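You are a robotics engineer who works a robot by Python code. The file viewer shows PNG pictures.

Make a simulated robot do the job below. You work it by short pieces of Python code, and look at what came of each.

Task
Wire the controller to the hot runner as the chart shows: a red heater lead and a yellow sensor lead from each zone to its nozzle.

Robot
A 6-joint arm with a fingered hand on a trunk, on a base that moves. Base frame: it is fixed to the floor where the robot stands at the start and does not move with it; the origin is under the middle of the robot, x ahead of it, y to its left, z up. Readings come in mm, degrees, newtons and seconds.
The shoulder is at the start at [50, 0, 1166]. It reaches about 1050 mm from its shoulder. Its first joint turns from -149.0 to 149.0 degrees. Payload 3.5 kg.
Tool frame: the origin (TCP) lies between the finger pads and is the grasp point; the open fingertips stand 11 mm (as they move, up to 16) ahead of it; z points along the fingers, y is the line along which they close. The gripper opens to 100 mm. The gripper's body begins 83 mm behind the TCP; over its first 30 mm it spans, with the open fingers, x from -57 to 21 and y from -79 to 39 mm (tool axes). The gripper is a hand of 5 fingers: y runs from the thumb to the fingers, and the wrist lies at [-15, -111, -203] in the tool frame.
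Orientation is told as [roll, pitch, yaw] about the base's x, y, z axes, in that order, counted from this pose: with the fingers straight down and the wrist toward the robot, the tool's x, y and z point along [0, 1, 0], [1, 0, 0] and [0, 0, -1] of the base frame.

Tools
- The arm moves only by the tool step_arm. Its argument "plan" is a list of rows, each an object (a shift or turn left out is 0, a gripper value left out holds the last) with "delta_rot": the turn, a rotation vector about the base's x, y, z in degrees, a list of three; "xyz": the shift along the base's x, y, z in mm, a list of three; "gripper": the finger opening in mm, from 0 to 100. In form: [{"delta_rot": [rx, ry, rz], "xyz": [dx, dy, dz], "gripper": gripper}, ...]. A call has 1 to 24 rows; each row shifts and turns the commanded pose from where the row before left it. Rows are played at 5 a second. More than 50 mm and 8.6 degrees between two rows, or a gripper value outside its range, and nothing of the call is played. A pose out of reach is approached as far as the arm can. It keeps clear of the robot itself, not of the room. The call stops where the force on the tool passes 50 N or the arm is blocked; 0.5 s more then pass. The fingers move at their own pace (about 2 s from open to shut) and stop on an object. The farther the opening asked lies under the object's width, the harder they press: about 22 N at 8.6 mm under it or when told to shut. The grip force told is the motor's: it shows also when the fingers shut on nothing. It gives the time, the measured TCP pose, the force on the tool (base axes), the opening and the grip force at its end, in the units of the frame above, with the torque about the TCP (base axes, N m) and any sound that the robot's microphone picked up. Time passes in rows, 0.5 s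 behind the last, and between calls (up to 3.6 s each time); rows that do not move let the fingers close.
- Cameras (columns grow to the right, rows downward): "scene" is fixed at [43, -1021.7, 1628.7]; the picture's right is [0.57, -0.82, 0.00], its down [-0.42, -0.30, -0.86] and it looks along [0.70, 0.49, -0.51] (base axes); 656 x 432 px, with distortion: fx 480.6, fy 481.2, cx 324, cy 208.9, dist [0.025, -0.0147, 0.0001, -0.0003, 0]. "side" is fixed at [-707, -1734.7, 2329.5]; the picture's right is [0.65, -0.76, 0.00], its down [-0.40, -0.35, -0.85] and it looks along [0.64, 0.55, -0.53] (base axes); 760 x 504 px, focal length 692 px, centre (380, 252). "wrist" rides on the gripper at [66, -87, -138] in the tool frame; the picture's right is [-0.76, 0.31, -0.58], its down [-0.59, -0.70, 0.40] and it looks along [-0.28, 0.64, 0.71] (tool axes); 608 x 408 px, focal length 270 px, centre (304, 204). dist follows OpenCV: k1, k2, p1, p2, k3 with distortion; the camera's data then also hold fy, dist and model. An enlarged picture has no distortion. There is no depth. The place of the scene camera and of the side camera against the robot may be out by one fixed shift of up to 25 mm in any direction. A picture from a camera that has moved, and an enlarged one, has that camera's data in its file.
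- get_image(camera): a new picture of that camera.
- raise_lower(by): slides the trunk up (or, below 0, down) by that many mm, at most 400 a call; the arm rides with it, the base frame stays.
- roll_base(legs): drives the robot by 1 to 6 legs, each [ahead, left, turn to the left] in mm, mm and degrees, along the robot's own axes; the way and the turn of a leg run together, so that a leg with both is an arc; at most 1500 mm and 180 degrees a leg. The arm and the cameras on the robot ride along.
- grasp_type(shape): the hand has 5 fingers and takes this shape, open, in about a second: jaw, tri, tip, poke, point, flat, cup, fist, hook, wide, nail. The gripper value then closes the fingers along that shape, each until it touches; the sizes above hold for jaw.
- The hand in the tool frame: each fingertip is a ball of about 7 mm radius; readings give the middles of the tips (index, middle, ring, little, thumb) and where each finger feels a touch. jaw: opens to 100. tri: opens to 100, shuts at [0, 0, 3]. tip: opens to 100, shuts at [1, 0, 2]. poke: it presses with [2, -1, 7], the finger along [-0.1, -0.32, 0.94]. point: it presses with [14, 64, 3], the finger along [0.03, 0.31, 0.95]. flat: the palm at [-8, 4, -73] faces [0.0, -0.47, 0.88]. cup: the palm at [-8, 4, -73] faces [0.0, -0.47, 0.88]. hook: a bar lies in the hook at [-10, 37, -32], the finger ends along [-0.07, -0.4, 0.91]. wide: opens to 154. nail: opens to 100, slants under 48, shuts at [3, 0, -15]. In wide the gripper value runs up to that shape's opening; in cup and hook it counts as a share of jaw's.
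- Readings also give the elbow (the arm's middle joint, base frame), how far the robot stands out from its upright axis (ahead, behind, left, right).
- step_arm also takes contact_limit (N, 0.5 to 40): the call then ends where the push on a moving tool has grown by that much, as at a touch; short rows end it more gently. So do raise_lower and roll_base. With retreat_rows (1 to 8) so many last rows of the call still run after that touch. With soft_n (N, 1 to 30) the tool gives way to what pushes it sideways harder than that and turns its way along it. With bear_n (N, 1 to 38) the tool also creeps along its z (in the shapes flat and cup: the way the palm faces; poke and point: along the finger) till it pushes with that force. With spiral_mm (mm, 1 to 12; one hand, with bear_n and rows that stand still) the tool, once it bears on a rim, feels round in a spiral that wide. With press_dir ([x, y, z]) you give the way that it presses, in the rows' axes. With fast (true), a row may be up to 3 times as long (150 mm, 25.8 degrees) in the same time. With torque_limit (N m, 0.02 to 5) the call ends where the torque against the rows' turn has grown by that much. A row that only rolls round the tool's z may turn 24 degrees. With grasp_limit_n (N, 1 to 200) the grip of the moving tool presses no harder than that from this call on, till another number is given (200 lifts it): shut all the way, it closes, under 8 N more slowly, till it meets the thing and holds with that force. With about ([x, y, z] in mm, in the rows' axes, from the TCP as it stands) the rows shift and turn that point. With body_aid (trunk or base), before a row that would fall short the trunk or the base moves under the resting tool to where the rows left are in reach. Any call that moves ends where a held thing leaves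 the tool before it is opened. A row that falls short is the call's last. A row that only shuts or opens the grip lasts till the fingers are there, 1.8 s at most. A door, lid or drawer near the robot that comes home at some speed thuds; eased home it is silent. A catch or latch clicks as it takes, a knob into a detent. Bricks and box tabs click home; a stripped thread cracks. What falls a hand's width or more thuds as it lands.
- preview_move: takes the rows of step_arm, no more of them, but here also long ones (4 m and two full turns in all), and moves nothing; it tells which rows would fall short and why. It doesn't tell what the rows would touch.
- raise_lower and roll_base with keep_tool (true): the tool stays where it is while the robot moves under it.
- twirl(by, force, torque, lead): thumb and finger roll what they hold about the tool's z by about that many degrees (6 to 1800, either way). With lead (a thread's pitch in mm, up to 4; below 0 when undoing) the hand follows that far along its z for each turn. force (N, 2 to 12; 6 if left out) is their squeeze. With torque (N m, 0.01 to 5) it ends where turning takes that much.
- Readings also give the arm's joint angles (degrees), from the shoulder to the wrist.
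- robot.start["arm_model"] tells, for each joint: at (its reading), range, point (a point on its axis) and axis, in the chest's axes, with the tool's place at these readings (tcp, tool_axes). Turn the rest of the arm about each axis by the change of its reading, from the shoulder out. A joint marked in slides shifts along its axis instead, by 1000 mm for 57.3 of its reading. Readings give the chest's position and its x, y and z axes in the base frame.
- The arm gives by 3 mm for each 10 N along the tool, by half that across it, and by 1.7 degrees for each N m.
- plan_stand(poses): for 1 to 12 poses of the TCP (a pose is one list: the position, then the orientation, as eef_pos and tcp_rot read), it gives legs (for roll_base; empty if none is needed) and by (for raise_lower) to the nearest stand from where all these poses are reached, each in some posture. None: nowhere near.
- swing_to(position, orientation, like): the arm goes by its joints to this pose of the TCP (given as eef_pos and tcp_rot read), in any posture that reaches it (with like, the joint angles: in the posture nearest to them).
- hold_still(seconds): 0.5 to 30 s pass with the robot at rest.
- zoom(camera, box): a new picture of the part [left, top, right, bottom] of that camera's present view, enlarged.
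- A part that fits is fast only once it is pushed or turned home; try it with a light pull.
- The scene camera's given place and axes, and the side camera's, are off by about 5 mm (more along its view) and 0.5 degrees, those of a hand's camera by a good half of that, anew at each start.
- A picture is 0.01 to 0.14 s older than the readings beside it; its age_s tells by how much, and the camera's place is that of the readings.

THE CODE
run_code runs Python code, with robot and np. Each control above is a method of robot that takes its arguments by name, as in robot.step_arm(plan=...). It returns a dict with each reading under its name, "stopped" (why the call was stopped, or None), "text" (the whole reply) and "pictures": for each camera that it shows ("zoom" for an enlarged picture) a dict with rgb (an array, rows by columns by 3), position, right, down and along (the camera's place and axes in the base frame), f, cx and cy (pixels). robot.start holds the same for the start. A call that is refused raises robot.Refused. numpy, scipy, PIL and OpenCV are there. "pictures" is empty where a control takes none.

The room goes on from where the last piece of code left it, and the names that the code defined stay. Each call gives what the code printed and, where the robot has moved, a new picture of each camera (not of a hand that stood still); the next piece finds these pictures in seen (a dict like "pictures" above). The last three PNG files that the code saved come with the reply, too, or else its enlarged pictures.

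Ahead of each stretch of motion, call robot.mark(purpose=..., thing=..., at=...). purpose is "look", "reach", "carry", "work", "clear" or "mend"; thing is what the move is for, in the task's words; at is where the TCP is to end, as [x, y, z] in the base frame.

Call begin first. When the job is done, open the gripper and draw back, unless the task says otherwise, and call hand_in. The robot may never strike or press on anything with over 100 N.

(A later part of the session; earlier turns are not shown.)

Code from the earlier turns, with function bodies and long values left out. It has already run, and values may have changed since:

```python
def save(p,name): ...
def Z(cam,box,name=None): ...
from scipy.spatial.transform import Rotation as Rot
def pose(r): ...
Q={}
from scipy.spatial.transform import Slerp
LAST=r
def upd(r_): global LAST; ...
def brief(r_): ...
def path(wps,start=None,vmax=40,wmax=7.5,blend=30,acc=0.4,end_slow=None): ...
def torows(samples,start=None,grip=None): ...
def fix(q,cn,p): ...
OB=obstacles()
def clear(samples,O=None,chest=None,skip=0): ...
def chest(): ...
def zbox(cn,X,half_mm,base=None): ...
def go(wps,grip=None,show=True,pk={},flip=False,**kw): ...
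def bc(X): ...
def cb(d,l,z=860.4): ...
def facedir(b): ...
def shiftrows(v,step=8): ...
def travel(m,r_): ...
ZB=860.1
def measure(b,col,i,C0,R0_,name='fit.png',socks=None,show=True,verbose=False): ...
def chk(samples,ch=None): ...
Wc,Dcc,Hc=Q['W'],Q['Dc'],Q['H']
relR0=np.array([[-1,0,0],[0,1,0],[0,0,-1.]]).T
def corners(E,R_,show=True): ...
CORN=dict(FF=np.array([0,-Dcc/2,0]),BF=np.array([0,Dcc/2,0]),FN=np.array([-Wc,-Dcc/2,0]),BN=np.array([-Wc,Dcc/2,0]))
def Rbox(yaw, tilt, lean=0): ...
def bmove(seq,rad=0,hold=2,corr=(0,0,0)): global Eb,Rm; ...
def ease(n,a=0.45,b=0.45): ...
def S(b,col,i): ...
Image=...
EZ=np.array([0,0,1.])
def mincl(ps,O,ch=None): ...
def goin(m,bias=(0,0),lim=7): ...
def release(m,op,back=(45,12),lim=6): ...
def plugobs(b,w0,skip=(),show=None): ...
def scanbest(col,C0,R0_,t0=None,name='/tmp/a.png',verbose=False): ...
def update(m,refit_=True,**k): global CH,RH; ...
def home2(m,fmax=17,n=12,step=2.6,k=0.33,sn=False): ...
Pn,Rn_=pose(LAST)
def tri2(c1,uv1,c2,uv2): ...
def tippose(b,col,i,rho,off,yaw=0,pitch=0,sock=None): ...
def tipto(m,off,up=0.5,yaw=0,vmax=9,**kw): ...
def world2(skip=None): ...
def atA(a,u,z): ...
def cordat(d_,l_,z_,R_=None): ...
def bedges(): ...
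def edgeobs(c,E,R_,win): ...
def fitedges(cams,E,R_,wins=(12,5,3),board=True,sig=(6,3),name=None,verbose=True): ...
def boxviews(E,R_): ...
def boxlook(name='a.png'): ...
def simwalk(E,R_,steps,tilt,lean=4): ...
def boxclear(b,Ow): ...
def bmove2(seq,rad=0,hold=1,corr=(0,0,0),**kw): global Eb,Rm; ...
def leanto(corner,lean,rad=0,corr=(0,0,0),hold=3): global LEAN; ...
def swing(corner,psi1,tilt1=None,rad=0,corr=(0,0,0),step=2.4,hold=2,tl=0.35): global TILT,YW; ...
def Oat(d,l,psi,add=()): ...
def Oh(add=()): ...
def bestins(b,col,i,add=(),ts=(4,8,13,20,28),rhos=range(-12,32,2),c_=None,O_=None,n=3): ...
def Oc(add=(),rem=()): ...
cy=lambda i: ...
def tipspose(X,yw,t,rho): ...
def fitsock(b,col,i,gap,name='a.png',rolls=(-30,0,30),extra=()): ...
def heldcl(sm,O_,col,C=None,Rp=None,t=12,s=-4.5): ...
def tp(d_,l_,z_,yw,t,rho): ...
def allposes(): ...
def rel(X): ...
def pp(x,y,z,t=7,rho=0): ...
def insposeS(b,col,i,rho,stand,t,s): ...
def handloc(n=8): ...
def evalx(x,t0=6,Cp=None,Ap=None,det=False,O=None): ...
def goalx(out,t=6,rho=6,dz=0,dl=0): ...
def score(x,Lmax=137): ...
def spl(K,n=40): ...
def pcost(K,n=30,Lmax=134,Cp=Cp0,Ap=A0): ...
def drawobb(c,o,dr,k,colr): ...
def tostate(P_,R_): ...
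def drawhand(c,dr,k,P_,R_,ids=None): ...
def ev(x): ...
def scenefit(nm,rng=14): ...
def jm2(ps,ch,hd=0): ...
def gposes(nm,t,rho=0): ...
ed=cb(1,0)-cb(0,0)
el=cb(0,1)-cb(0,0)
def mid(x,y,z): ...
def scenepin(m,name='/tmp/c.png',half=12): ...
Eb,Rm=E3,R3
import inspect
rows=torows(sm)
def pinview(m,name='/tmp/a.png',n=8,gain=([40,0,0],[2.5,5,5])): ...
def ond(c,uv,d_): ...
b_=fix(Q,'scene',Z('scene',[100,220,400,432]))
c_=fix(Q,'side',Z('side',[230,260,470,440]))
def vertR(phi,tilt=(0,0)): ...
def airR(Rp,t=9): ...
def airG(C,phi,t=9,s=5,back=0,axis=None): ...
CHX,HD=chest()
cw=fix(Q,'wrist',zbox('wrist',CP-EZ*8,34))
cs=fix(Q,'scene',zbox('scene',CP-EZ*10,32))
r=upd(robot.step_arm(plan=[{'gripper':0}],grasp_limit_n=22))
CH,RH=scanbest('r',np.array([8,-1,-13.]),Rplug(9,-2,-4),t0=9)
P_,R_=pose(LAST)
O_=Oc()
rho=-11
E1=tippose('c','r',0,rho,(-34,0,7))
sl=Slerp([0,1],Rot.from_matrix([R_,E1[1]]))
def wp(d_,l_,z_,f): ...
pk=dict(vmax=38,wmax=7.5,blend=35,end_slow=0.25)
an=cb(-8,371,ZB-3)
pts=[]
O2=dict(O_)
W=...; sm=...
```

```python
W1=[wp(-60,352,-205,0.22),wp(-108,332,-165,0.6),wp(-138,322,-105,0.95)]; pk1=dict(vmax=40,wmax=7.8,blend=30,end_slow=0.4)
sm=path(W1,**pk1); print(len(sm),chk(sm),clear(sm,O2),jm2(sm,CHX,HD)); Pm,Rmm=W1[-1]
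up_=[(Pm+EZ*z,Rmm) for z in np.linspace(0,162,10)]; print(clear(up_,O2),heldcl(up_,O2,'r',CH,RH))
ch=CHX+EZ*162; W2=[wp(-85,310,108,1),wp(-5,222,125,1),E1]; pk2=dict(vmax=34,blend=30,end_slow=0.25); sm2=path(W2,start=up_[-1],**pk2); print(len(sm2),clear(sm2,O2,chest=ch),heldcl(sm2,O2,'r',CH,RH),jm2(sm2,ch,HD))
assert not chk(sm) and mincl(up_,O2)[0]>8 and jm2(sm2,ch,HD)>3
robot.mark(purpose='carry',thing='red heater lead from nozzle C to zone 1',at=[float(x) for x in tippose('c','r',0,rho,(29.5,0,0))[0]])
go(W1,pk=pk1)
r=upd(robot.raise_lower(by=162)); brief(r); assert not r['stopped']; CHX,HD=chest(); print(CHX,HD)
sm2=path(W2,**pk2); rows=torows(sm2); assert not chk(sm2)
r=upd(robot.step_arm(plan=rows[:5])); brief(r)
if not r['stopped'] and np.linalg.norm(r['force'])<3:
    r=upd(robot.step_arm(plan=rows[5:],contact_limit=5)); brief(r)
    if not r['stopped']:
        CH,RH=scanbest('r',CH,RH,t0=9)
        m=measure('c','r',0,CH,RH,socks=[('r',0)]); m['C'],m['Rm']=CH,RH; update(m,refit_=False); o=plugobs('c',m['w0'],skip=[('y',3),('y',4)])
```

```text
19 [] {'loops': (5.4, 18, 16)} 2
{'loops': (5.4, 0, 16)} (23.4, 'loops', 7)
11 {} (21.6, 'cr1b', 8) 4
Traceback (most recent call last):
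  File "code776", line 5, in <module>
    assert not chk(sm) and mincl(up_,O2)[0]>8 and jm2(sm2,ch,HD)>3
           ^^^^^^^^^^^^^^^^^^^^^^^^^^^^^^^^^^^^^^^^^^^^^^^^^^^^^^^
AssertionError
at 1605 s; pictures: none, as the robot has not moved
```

```python
W1=[wp(-60,350,-205,0.22),wp(-105,318,-165,0.6),wp(-136,286,-100,0.97)]
sm=path(W1,**pk1); print(len(sm),chk(sm),clear(sm,O2),jm2(sm,CHX,HD),[int(np.linalg.norm(p+R__@(CH-RH[:,0]*23)-an)) for p,R__ in sm]); Pm,Rmm=W1[-1]
up_=[(Pm+EZ*z,Rmm) for z in np.linspace(0,162,10)]; print(clear(up_,O2),heldcl(up_,O2,'r',CH,RH))
W2=[wp(-85,275,108,1),wp(-5,208,122,1),E1]; sm2=path(W2,start=up_[-1],**pk2); print(len(sm2),clear(sm2,O2,chest=ch),heldcl(sm2,O2,'r',CH,RH),jm2(sm2,ch,HD))
assert not chk(sm) and mincl(up_,O2)[0]>12 and jm2(sm2,ch,HD)>3
robot.mark(purpose='carry',thing='red heater lead from nozzle C to zone 1',at=[float(x) for x in tippose('c','r',0,rho,(29.5,0,0))[0]])
go(W1,pk=pk1)
r=upd(robot.raise_lower(by=162)); brief(r); assert not r['stopped']; CHX,HD=chest(); print(CHX,HD)
sm2=path(W2,**pk2); rows=torows(sm2); assert not chk(sm2)
r=upd(robot.step_arm(plan=rows[:4])); brief(r)
if not r['stopped'] and np.linalg.norm(r['force'])<3:
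    r=upd(robot.step_arm(plan=rows[4:],contact_limit=5)); brief(r)
    if not r['stopped']:
        CH,RH=scanbest('r',CH,RH,t0=9)
        m=measure('c','r',0,CH,RH,socks=[('r',0)]); m['C'],m['Rm']=CH,RH; update(m,refit_=False); o=plugobs('c',m['w0'],skip=[('y',3),('y',4)])
```

```text
20 [] {'loops': (28.0, 19, 16)} 5 [204, 201, 196, 193, 190, 188, 188, 188, 188, 189, 191, 193, 193, 192, 192, 192, 193, 195, 197, 198]
{'loops': (28.0, 0, 16)} (21.4, 'loops', 6)
10 {} (23.9, 'cr1b', 7) 7
stopped: None | t: 1609.2 | eef_pos: [511.8, -231.2, 746.8] | tcp_rot: [7.0, -14.0, -84.9] | force: [5.4, -1.3, 2.6] | moment: [-0.07, 0.22, 0.23] | grip_width: 7.9 | grasp_force: 22.4 | fingertips: [[4.1, 11.0, -14.9], [-7.9, -15.5, -48.8], [-23.0, -19.3, -54.9], [-32.2, -17.3, -62.3], [2.2, -12.5, -15.3]] | touch: [[2.2, 7.9, -13.3], None, None, None, [4.2, -7.9, -13.4]] | joint angles: [-26.9, 74.2, 0.0, 1.4, -48.9, -91.5, 120.4] | joints allow a turn about the tool's z of: [60.0, -10.0]
stopped: None | t: 1612.0 | eef_pos: [511.3, -230.4, 907.3] | tcp_rot: [7.3, -14.1, -85.2] | force: [0.9, -0.7, 0.2] | moment: [-0.01, -0.01, 0.03] | grip_width: 7.8 | grasp_force: 22.5 | fingertips: [[4.1, 11.0, -14.9], [-7.9, -15.5, -48.8], [-23.0, -19.3, -54.9], [-32.2, -17.3, -62.3], [2.2, -12.5, -15.3]] | touch: [[3.8, 7.6, -14.0], None, None, None, [3.5, -8.2, -13.8]] | joint angles: [-26.9, 74.4, 0.0, 1.3, -48.9, -91.7, 120.6]
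[ -21.5 -302.6 1209.3] 0.5442935316045925
stopped: None | t: 1613.2 | eef_pos: [582.3, -186.5, 960.6] | tcp_rot: [8.4, -11.0, -88.4] | force: [0.4, 0.3, -0.5] | moment: [-0.01, -0.03, -0.01] | grip_width: 7.9 | grasp_force: 21.8 | fingertips: [[4.1, 11.0, -14.9], [-7.9, -15.5, -48.8], [-23.0, -19.3, -54.9], [-32.2, -17.3, -62.3], [2.2, -12.5, -15.3]] | touch: [[4.3, 7.7, -14.3], None, None, None, [3.1, -8.4, -14.0]] | joint angles: [-26.8, 82.4, 0.0, 5.3, -46.3, -97.3, 117.9] | joints allow a turn about the tool's z of: [50.0, -40.0]
stopped: None | t: 1619.6 | eef_pos: [674.7, -74.0, 952.6] | tcp_rot: [8.5, -10.8, -88.4] | force: [0.4, 0.0, 0.1] | moment: [-0.04, 0.01, -0.03] | grip_width: 7.9 | grasp_force: 21.9 | fingertips: [[4.1, 11.0, -14.9], [-7.9, -15.5, -48.8], [-23.0, -19.3, -54.9], [-32.2, -17.3, -62.3], [2.2, -12.5, -15.3]] | touch: [[3.9, 7.1, -14.3], None, None, None, [3.0, -7.8, -14.0]] | joint angles: [-31.5, 83.2, 0.0, 13.1, -45.3, -101.0, 120.7] | joints allow a turn about the tool's z of: [30.0, -260.0]
in hand [  7.1  -1.3 -11.7] [11.7 -5.3 -4.8] [(402, 33)] cost 11.9 tips yaw -4.6 scores [26, 11, -6, -24, -36, -26, -2, 16, -36]
shift [-0.27, 0.37, -0.41, 0.0, 0.0, -0.0] {('r', 0): (0.29, [0.0, -0.0])}
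plug [  7.1  -1.3 -11.7] [11.7 -5.2 -4.9] [(409, 34)] cost 14.2 | tip [49.4 -5.2 -2.9] | tip-socket along,right,up [-34.29, 0.29, 1.8] axis right,up deg [-1.5 -4.1]
tip-socket along,right,up [-34.3, 0.29, 1.81] axis right,up [-1.6 -4. ]
('r', 1) off along,right,up [-0.02, -0.81, 0.48] roll -7 [(546, 0)] 16.0
('r', 2) off along,right,up [0.24, -2.3, 1.36] roll -20 [(405, 0)] 16.8
('r', 3) off along,right,up [0.66, -1.66, 0.23] roll -45 [(368, 0)] 5.7
('r', 4) off along,right,up [1.17, -1.13, 0.36] roll 14 [(328, 0)] 5.0
('y', 0) off along,right,up [-0.3, -2.12, 2.08] roll -19 [(571, 0)] 29.9
('y', 1) off along,right,up [1.95, -1.84, 0.68] roll -16 [(407, 0)] 23.0
('y', 2) off along,right,up [0.46, 0.85, -0.01] roll -3 [(216, 0)] 4.2
at 1620 s; pictures: scene, wrist, side, a.png, fit.png
```

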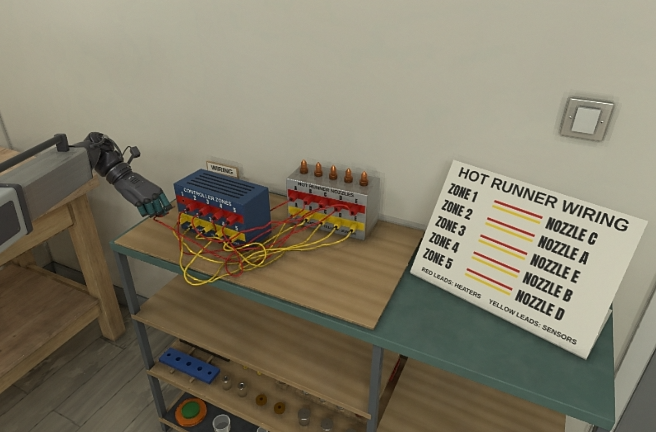

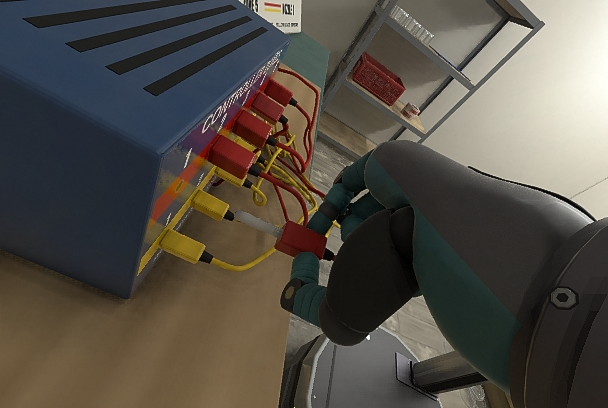

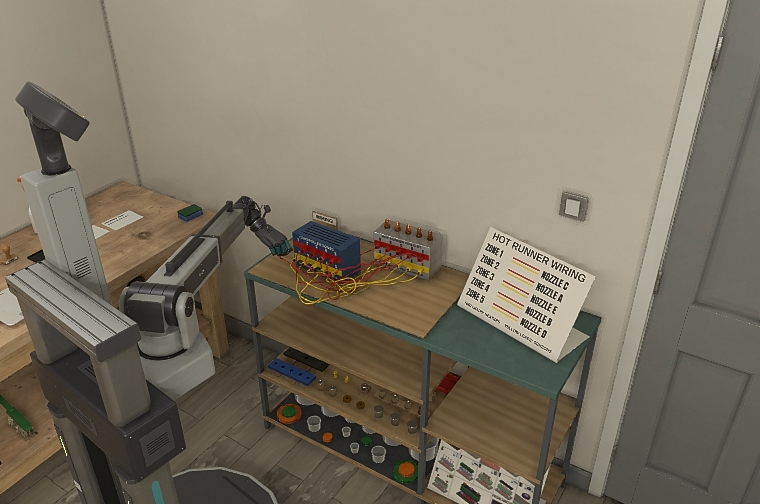

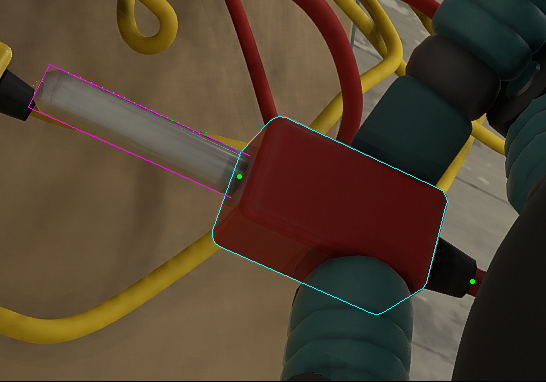

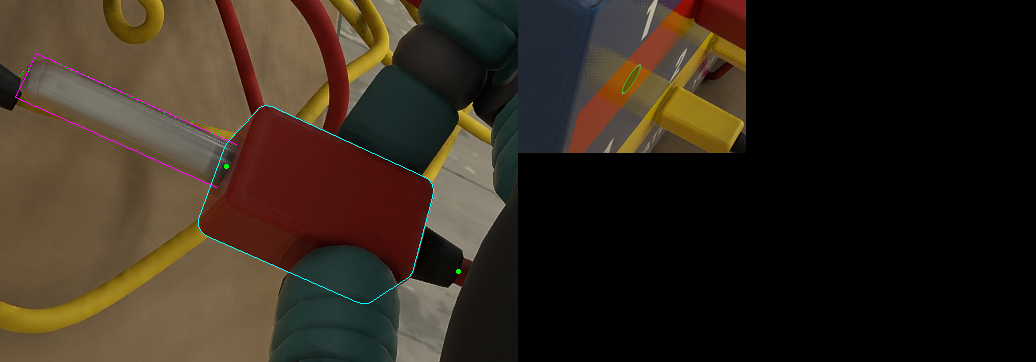

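```python
c0=fix(Q,'wrist',m['w0']); v=c0['position']-m['sock']; v/=np.linalg.norm(v); m['sock']=m['sock']+v*2.6; print(m['sock']-S('c','r',0),v)
update(m,refit_=False); tipto(m,(-9,0,0)); update(m,refit_=False); pinview(m)
```

```text
[-0.9  2.   1.5] [-0.2  0.6  0.7]
tip-socket along,right,up [-33.81, 1.99, -0.09] axis right,up [-1.6 -4. ]
[0.5, -0.6, -0.2] None
tip-socket along,right,up [-9.12, 1.59, 3.05] axis right,up [0.1 0.5]
[array([571., 210.]), array([466., 241.]), array([336., 320.])] [array([12.8, -7.7]), array([13. ,  4.6]), array([ -2.7, -15.3])]
at 1621 s; pictures: scene, wrist, side, a.png
```

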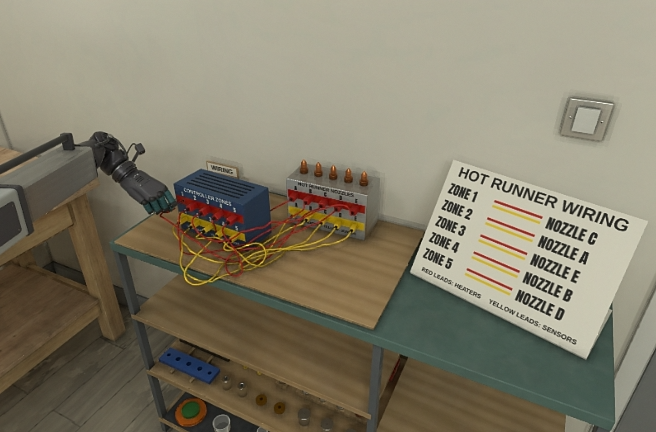

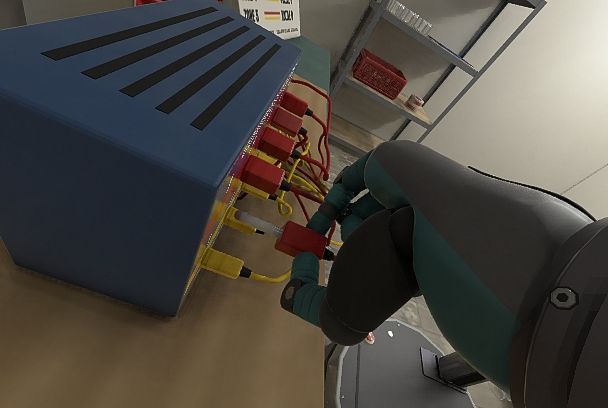

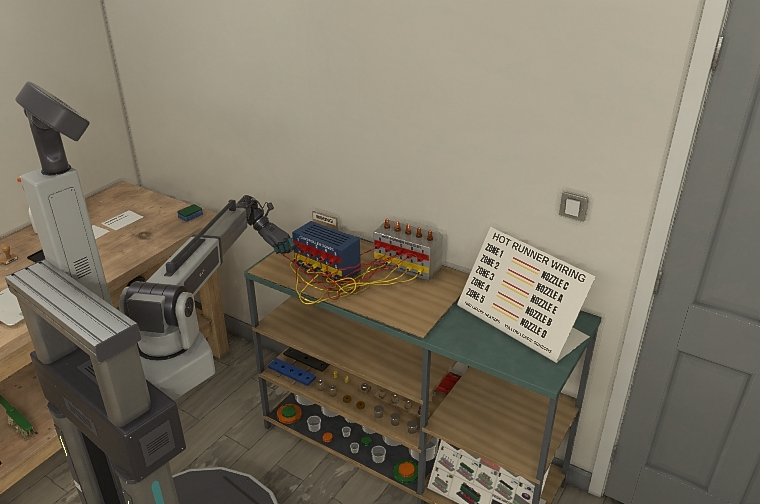

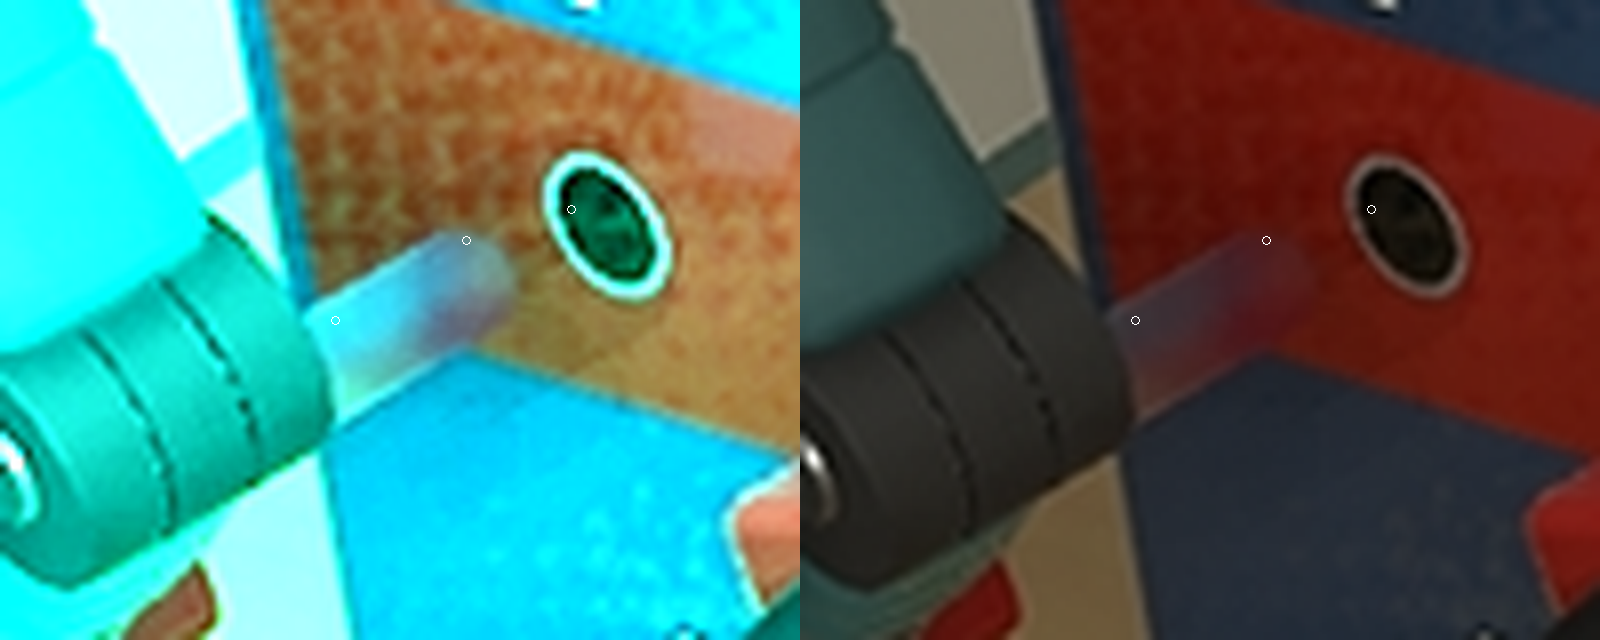

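```python
robot.mark(purpose='work',thing='red heater plug into zone 1',at=[float(x) for x in tippose('c','r',0,rho,(29.5,0,0))[0]])
tipto(m,(-4,0,0)); update(m,refit_=False)
r,dp=goin(m)
sn=False
if dp>8:
    sn=home2(m,fmax=16); print(sn, LAST.get('touch'))
```

```text
[0.1, -0.8, -0.7] None
tip-socket along,right,up [-3.77, 1.49, -2.08] axis right,up [0.1 0.5]
depth 14.7 [1.6, -1.3, 0.3] None stopped in row 6: the force on the tool changed by as much as was asked; the commanded pose now lies on the row's line, as far along as the tool got
depth 15.8 F along,right,up [-5.6, 2.2, -0.8] [0.03, -0.07, 0.01] None
depth 19.2 F along,right,up [-8.7, 2.6, -0.6] [-0.01, -0.12, -0.03] None
depth 20.3 F along,right,up [-10.2, 1.6, -0.7] [0.02, -0.11, 0.01] None
depth 25.1 F along,right,up [-8.9, 0.6, 0.1] [0.03, -0.13, 0.03] None
depth 28.1 F along,right,up [-9.7, 0.2, -0.1] [0.02, -0.15, 0.04] None
depth 30.5 F along,right,up [-8.6, 0.0, 0.6] [-0.01, -0.15, 0.03] None
depth 31.9 F along,right,up [-11.3, -0.2, 0.5] [0.0, -0.14, 0.06] snap
depth 34.2 F along,right,up [-12.5, 0.9, 2.7] [0.02, -0.18, -0.01] None
depth 33.8 F along,right,up [-16.4, 1.3, 0.0] [0.02, -0.22, 0.01] None
True [[2.6, 8.3, -13.1], None, None, None, [2.0, -7.8, -13.6]]
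at 1630 s; pictures: scene, wrist, side
```

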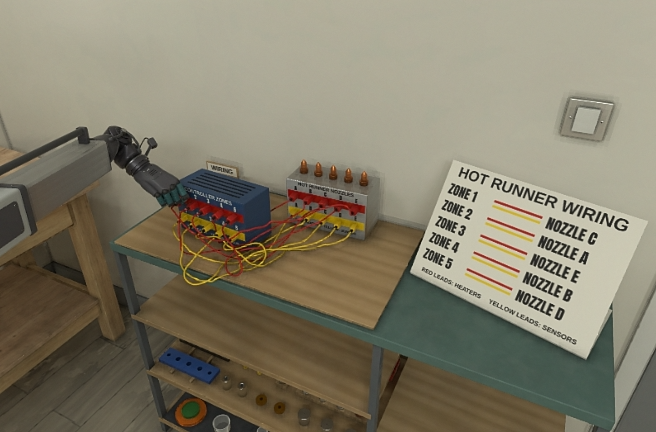

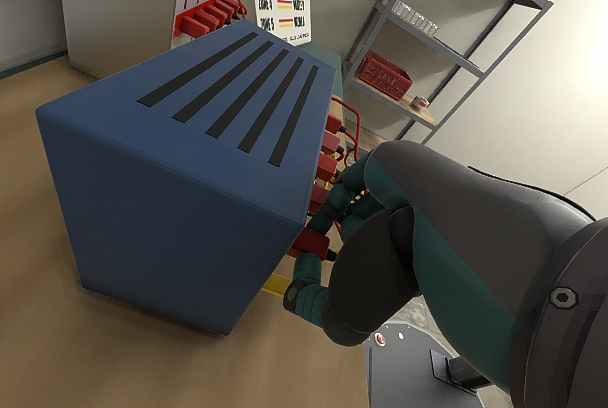

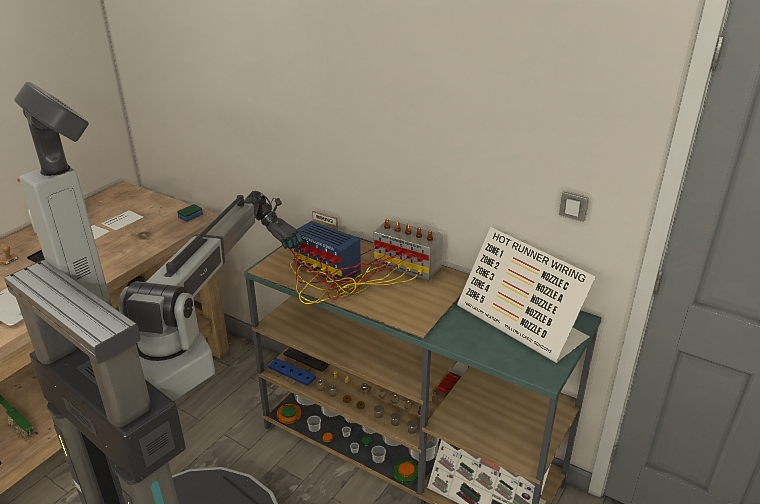

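```python
dd=facedir('c'); f=-np.array(LAST['force'])@dd
r=upd(robot.step_arm(plan=shiftrows(-dd*(f+6)*0.47,5))); f2=np.array(r['force'])@dd; print(f2,travel(m,r),r.get('heard'))
if f2>1.0:
    release(m,26,back=(54,22))
    w0=robot.get_image(camera='wrist')['pictures']['wrist']; o=plugobs('c',w0,skip=[('y',3),('y',4)],show='/tmp/a.png')
    a=Z('scene',[160,160,385,310]); save(a,'/tmp/b.png')
    a=Z('side',[280,210,450,322]); save(a,'/tmp/c.png')
```

```text
1.6748863013630269 29.937427022241625 None
back [685.9, -68.6, 971.3] [-0.6, 0.0, -0.3] None
('r', 0) off along,right,up [1.6, 1.55, -0.54] roll 27 [(613, 0)] 5.8
('r', 1) off along,right,up [1.84, 0.99, 0.33] roll 7 [(497, 0)] 8.4
('r', 2) off along,right,up [1.88, 0.5, 0.91] roll -3 [(451, 0)] 14.1
('r', 3) off along,right,up [2.19, 0.43, 0.15] roll -44 [(275, 0)] 3.4
('r', 4) off along,right,up [2.56, 1.1, 0.1] roll -52 [(295, 0)] 6.5
('y', 0) off along,right,up [1.52, 0.62, -0.2] roll 49 [(500, 0)] 17.4
('y', 1) off along,right,up [1.8, -0.33, -0.0] roll -1 [(27, 0)] 0.2
('y', 2) off along,right,up [2.07, 2.72, 0.08] roll 17 [(155, 0)] 24.2
at 1637 s; pictures: scene, wrist, side, a.png, b.png, c.png
```

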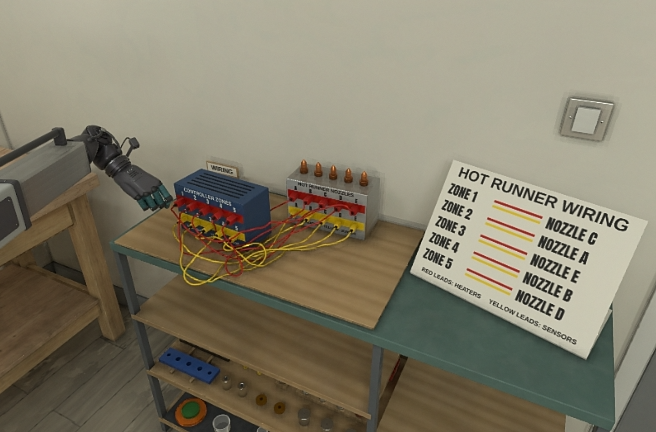

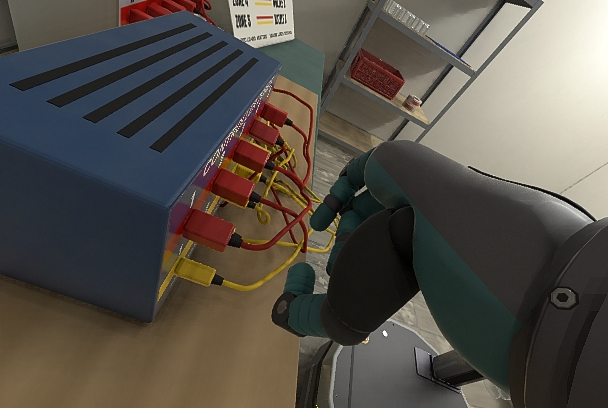

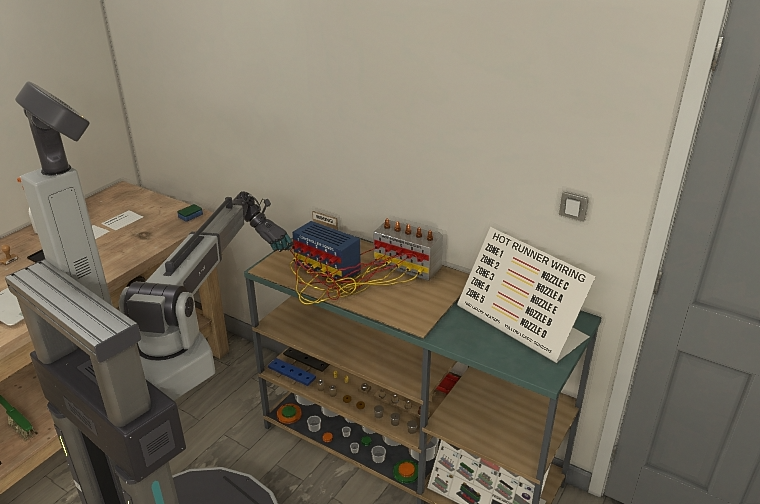

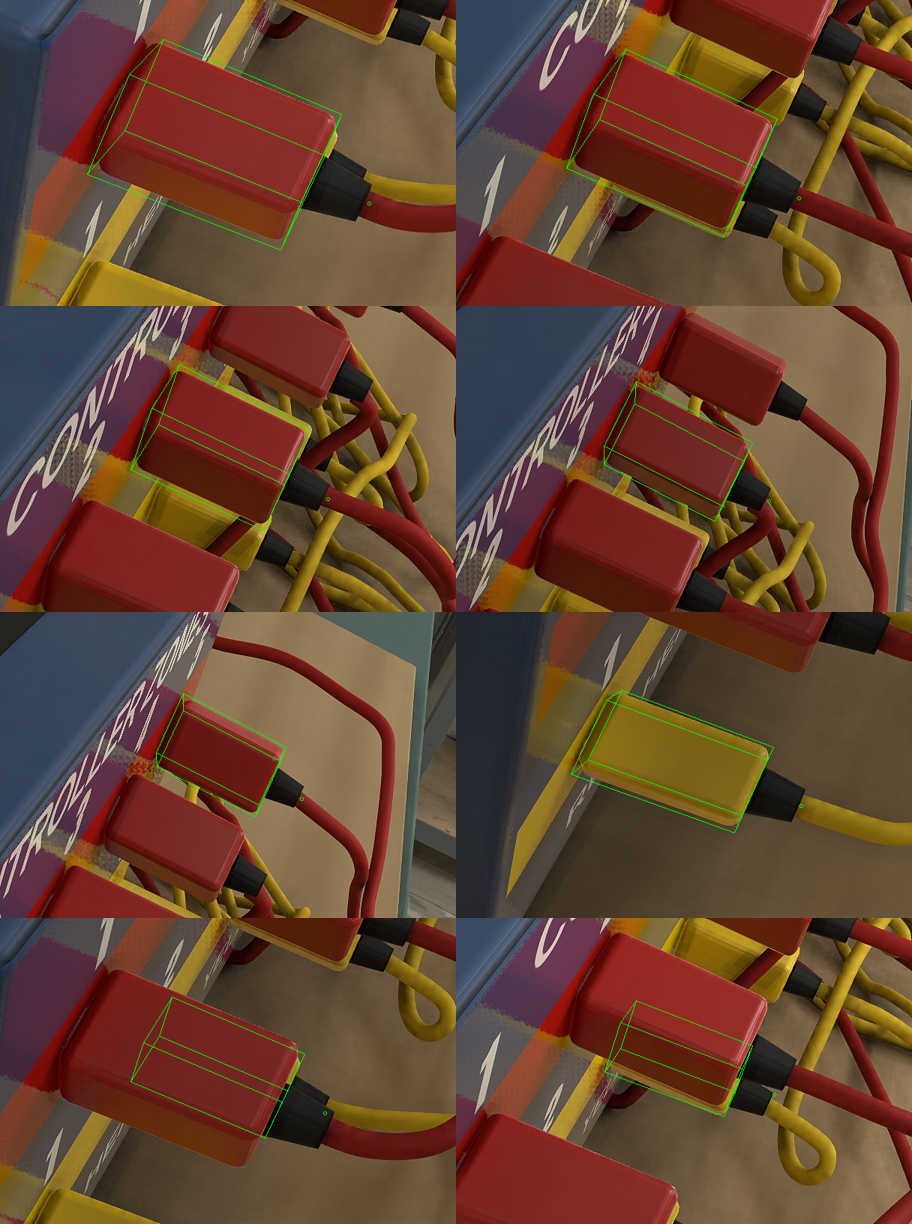

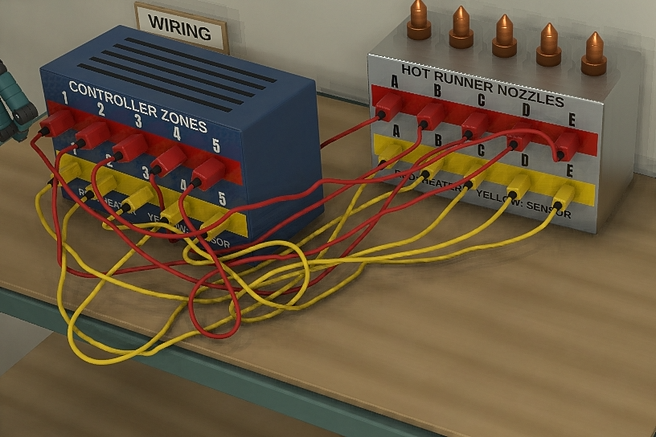

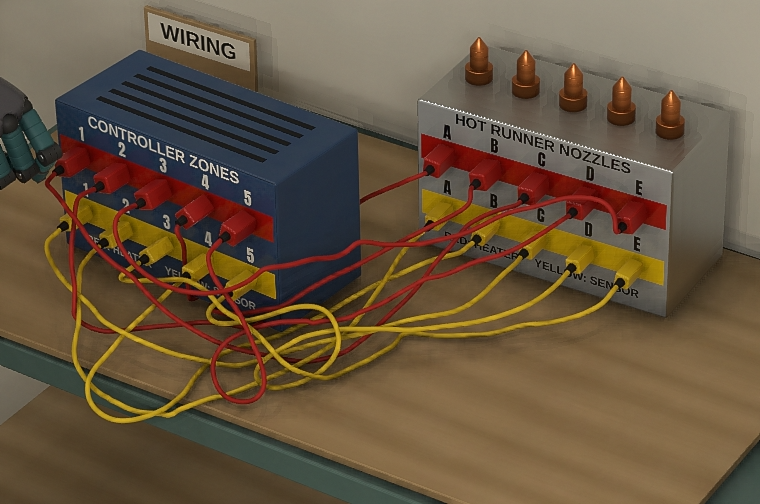

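```python
def yw_(psi): return 8.65-psi
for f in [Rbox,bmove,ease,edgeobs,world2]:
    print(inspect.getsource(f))
print(CORN,relR0.round(3),Hc,Wc,Dcc)
corners(Eb,Rm)
cs=fix(Q,'scene',zbox('scene',Eb+Rm@[-Wc/2,0,Hc/2],165)); cw=fix(Q,'wrist',Z('wrist',[0,20,330,340]))
En,Rn_=fitedges([cw,cs],Eb,Rm,name='/tmp/a.png',wins=(8,4,3)); corners(En,Rn_)
```

```text
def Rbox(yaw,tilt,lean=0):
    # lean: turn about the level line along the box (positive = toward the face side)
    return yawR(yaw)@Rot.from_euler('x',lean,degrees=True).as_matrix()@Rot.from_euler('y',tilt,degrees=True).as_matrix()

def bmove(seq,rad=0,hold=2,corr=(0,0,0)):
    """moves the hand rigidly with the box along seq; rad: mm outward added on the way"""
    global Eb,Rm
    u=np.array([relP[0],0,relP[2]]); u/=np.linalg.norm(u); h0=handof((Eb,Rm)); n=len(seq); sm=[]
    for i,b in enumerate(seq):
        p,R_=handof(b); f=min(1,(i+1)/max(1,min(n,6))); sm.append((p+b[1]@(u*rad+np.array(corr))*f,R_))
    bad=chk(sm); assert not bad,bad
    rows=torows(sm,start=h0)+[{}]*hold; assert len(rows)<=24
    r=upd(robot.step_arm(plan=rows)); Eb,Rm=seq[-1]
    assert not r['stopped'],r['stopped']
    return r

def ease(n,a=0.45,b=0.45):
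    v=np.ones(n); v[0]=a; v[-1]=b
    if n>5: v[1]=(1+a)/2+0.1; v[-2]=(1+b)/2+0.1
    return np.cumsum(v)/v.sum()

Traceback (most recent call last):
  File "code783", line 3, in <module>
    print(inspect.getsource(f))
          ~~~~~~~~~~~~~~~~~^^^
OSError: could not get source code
at 1637 s; pictures: none, as the robot has not moved
```

```python
print(CORN,relR0.round(3),Hc,Wc,Dcc)
corners(Eb,Rm)
cs=fix(Q,'scene',zbox('scene',Eb+Rm@[-Wc/2,0,Hc/2],165)); cw=fix(Q,'wrist',Z('wrist',[0,20,330,340]))
En,Rn_=fitedges([cw,cs],Eb,Rm,name='/tmp/a.png',wins=(8,4,3)); corners(En,Rn_)
print({k:(bc(v[0]).round(),v[2].round()) for k,v in OB.items()})
for i in range(5): print(i,bc(S('h','r',i)-facedir('h')*37).round(),bc(S('h','y',i)-facedir('h')*37).round())
```

```text
{'FF': array([  0. , -54.5,   0. ]), 'BF': array([ 0. , 54.5,  0. ]), 'FN': array([-238.2,  -54.5,    0. ]), 'BN': array([-238.2,   54.5,    0. ])} [[-1.  0.  0.]
 [ 0.  1.  0.]
 [ 0.  0. -1.]] 144.52779616254162 238.2109050983751 109.02033971307232
{'FF': ([111.0, 371.0], np.float64(4.0)), 'BF': ([220.0, 379.0], np.float64(2.5)), 'FN': ([128.0, 133.0], np.float64(-1.0)), 'BN': ([237.0, 141.0], np.float64(-2.5))}
n [75, 91] med 0.47 psi,tilt,lean [94.  -1.3 -1.2] {'FF': ([112.0, 370.0], 4.5), 'BF': ([221.0, 378.0], 2.1)}
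{'FF': ([112.0, 370.0], np.float64(4.5)), 'BF': ([221.0, 378.0], np.float64(2.1)), 'FN': ([128.0, 133.0], np.float64(-1.1)), 'BN': ([237.0, 140.0], np.float64(-3.4))}
{'c': (array([175., 255.]), array([119.,  55.,  72.])), 'h': (array([350., 505.]), array([119.,  54.,  72.])), 'nozzles': (array([353., 505.]), array([105.,  15.,  25.])), 'board': (array([205., 600.]), array([215., 610.,  18.])), 'wall': (array([490., 400.]), array([  50., 1500., 1000.])), 'sign': (array([425.,  66.]), array([ 5., 58., 32.])), 'midshelf': (array([203., 390.]), array([205., 400.,   9.]))}
0 [256. 420.] [256. 420.]
1 [258. 465.] [258. 465.]
2 [260. 510.] [260. 510.]
3 [263. 555.] [263. 555.]
4 [265. 599.] [265. 599.]
at 1637 s; pictures: a.png
```

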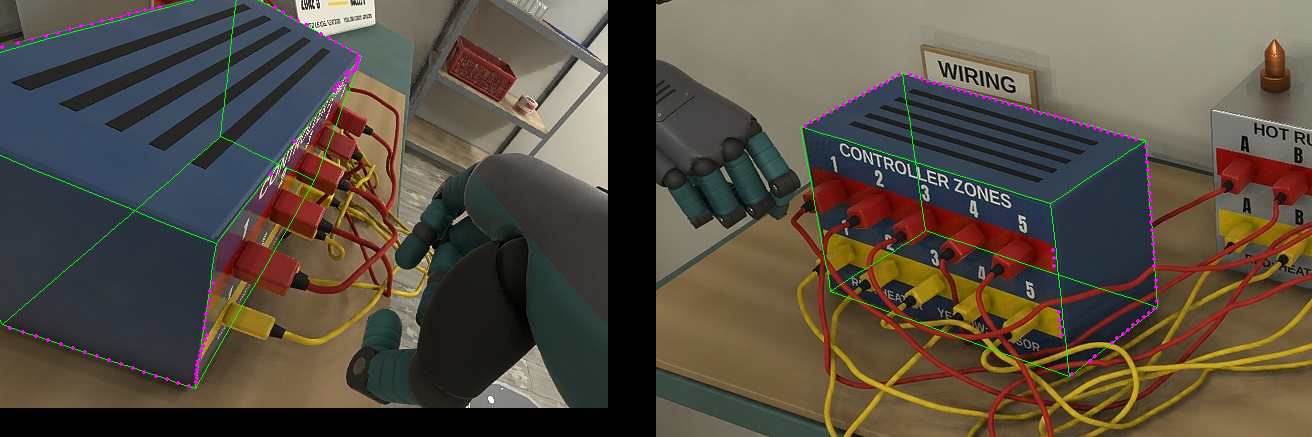

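```python
import linecache,re
ks=[k for k in linecache.cache if k.startswith('code')]; print(len(ks),ks[:3],ks[-3:])
for k in sorted(ks,key=lambda s:int(re.sub(r'\D','',s) or 0)):
    e=linecache.cache[k]
    if len(e)<3: continue
    for ln in e[2]:
        if 'robot.mark' in ln and ('controller' in ln or 'board' in ln) and 'plug' not in ln and 'lead' not in ln:
            mm=re.search(r"purpose='(\w+)',thing='([^']*)'",ln); print(k,mm.groups() if mm else ln[:100])
```

```text
786 ['code0', 'code1', 'code2'] ['code783', 'code784', 'code785']
code108 ('mend', 'controller: fingertip grip')
code109 ('carry', 'controller: take up its weight')
code111 ('mend', 'controller: regrip at its near end')
code113 ('reach', 'controller, near end')
code125 ('mend', 'controller: regrip its near end after the slip')
code129 ('mend', 'controller: set its near end down')
code132 ('clear', 'controller')
code142 ('reach', 'controller, near end')
code146 ('clear', 'controller')
code160 ('reach', 'controller, near end')
code167 ('mend', 'controller: ease off the push')
code178 ('mend', 'controller')
code181 ('mend', 'controller')
code183 ('mend', 'controller')
code184 ('mend', 'controller')
code186 ('mend', 'controller')
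code190 ('mend', 'controller')
code192 ('mend', 'controller')
code197 ('mend', 'controller')
code199 ('mend', 'controller')
code200 ('mend', 'controller')
code208 ('clear', 'controller')
code489 ('reach', 'controller')
code492 ('carry', 'controller (walk it forward and lay it down)')
code509 ('clear', 'controller')
code551 ('reach', 'controller (near end)')
code572 ('carry', 'controller (set it down)')
code574 ('clear', 'controller')
at 1637 s; pictures: none, as the robot has not moved
```

```python
def avgz(cam,X,r,n=4):
    cs_=[fix(Q,cam,zbox(cam,X,r)) for _ in range(n)]; c=dict(cs_[0]); c['rgb']=np.mean([np.asarray(k['rgb']).astype(float) for k in cs_],0).astype(np.uint8); return c
def up2(c,g=1.5,k=2): 
    a=np.clip(np.asarray(c['rgb']).astype(float)*g,0,255).astype(np.uint8); return Image.fromarray(a).resize((a.shape[1]*k,a.shape[0]*k),Image.LANCZOS)
cA=avgz('scene',cb(175,420,ZB+45),105); cB=avgz('side',cb(175,420,ZB+45),110); cC=avgz('scene',cb(80,310,ZB+40),95)
up2(cA).save('/tmp/a.png'); up2(cB).save('/tmp/b.png'); up2(cC).save('/tmp/c.png')
```

```text
at 1637 s; pictures: a.png, b.png, c.png
```

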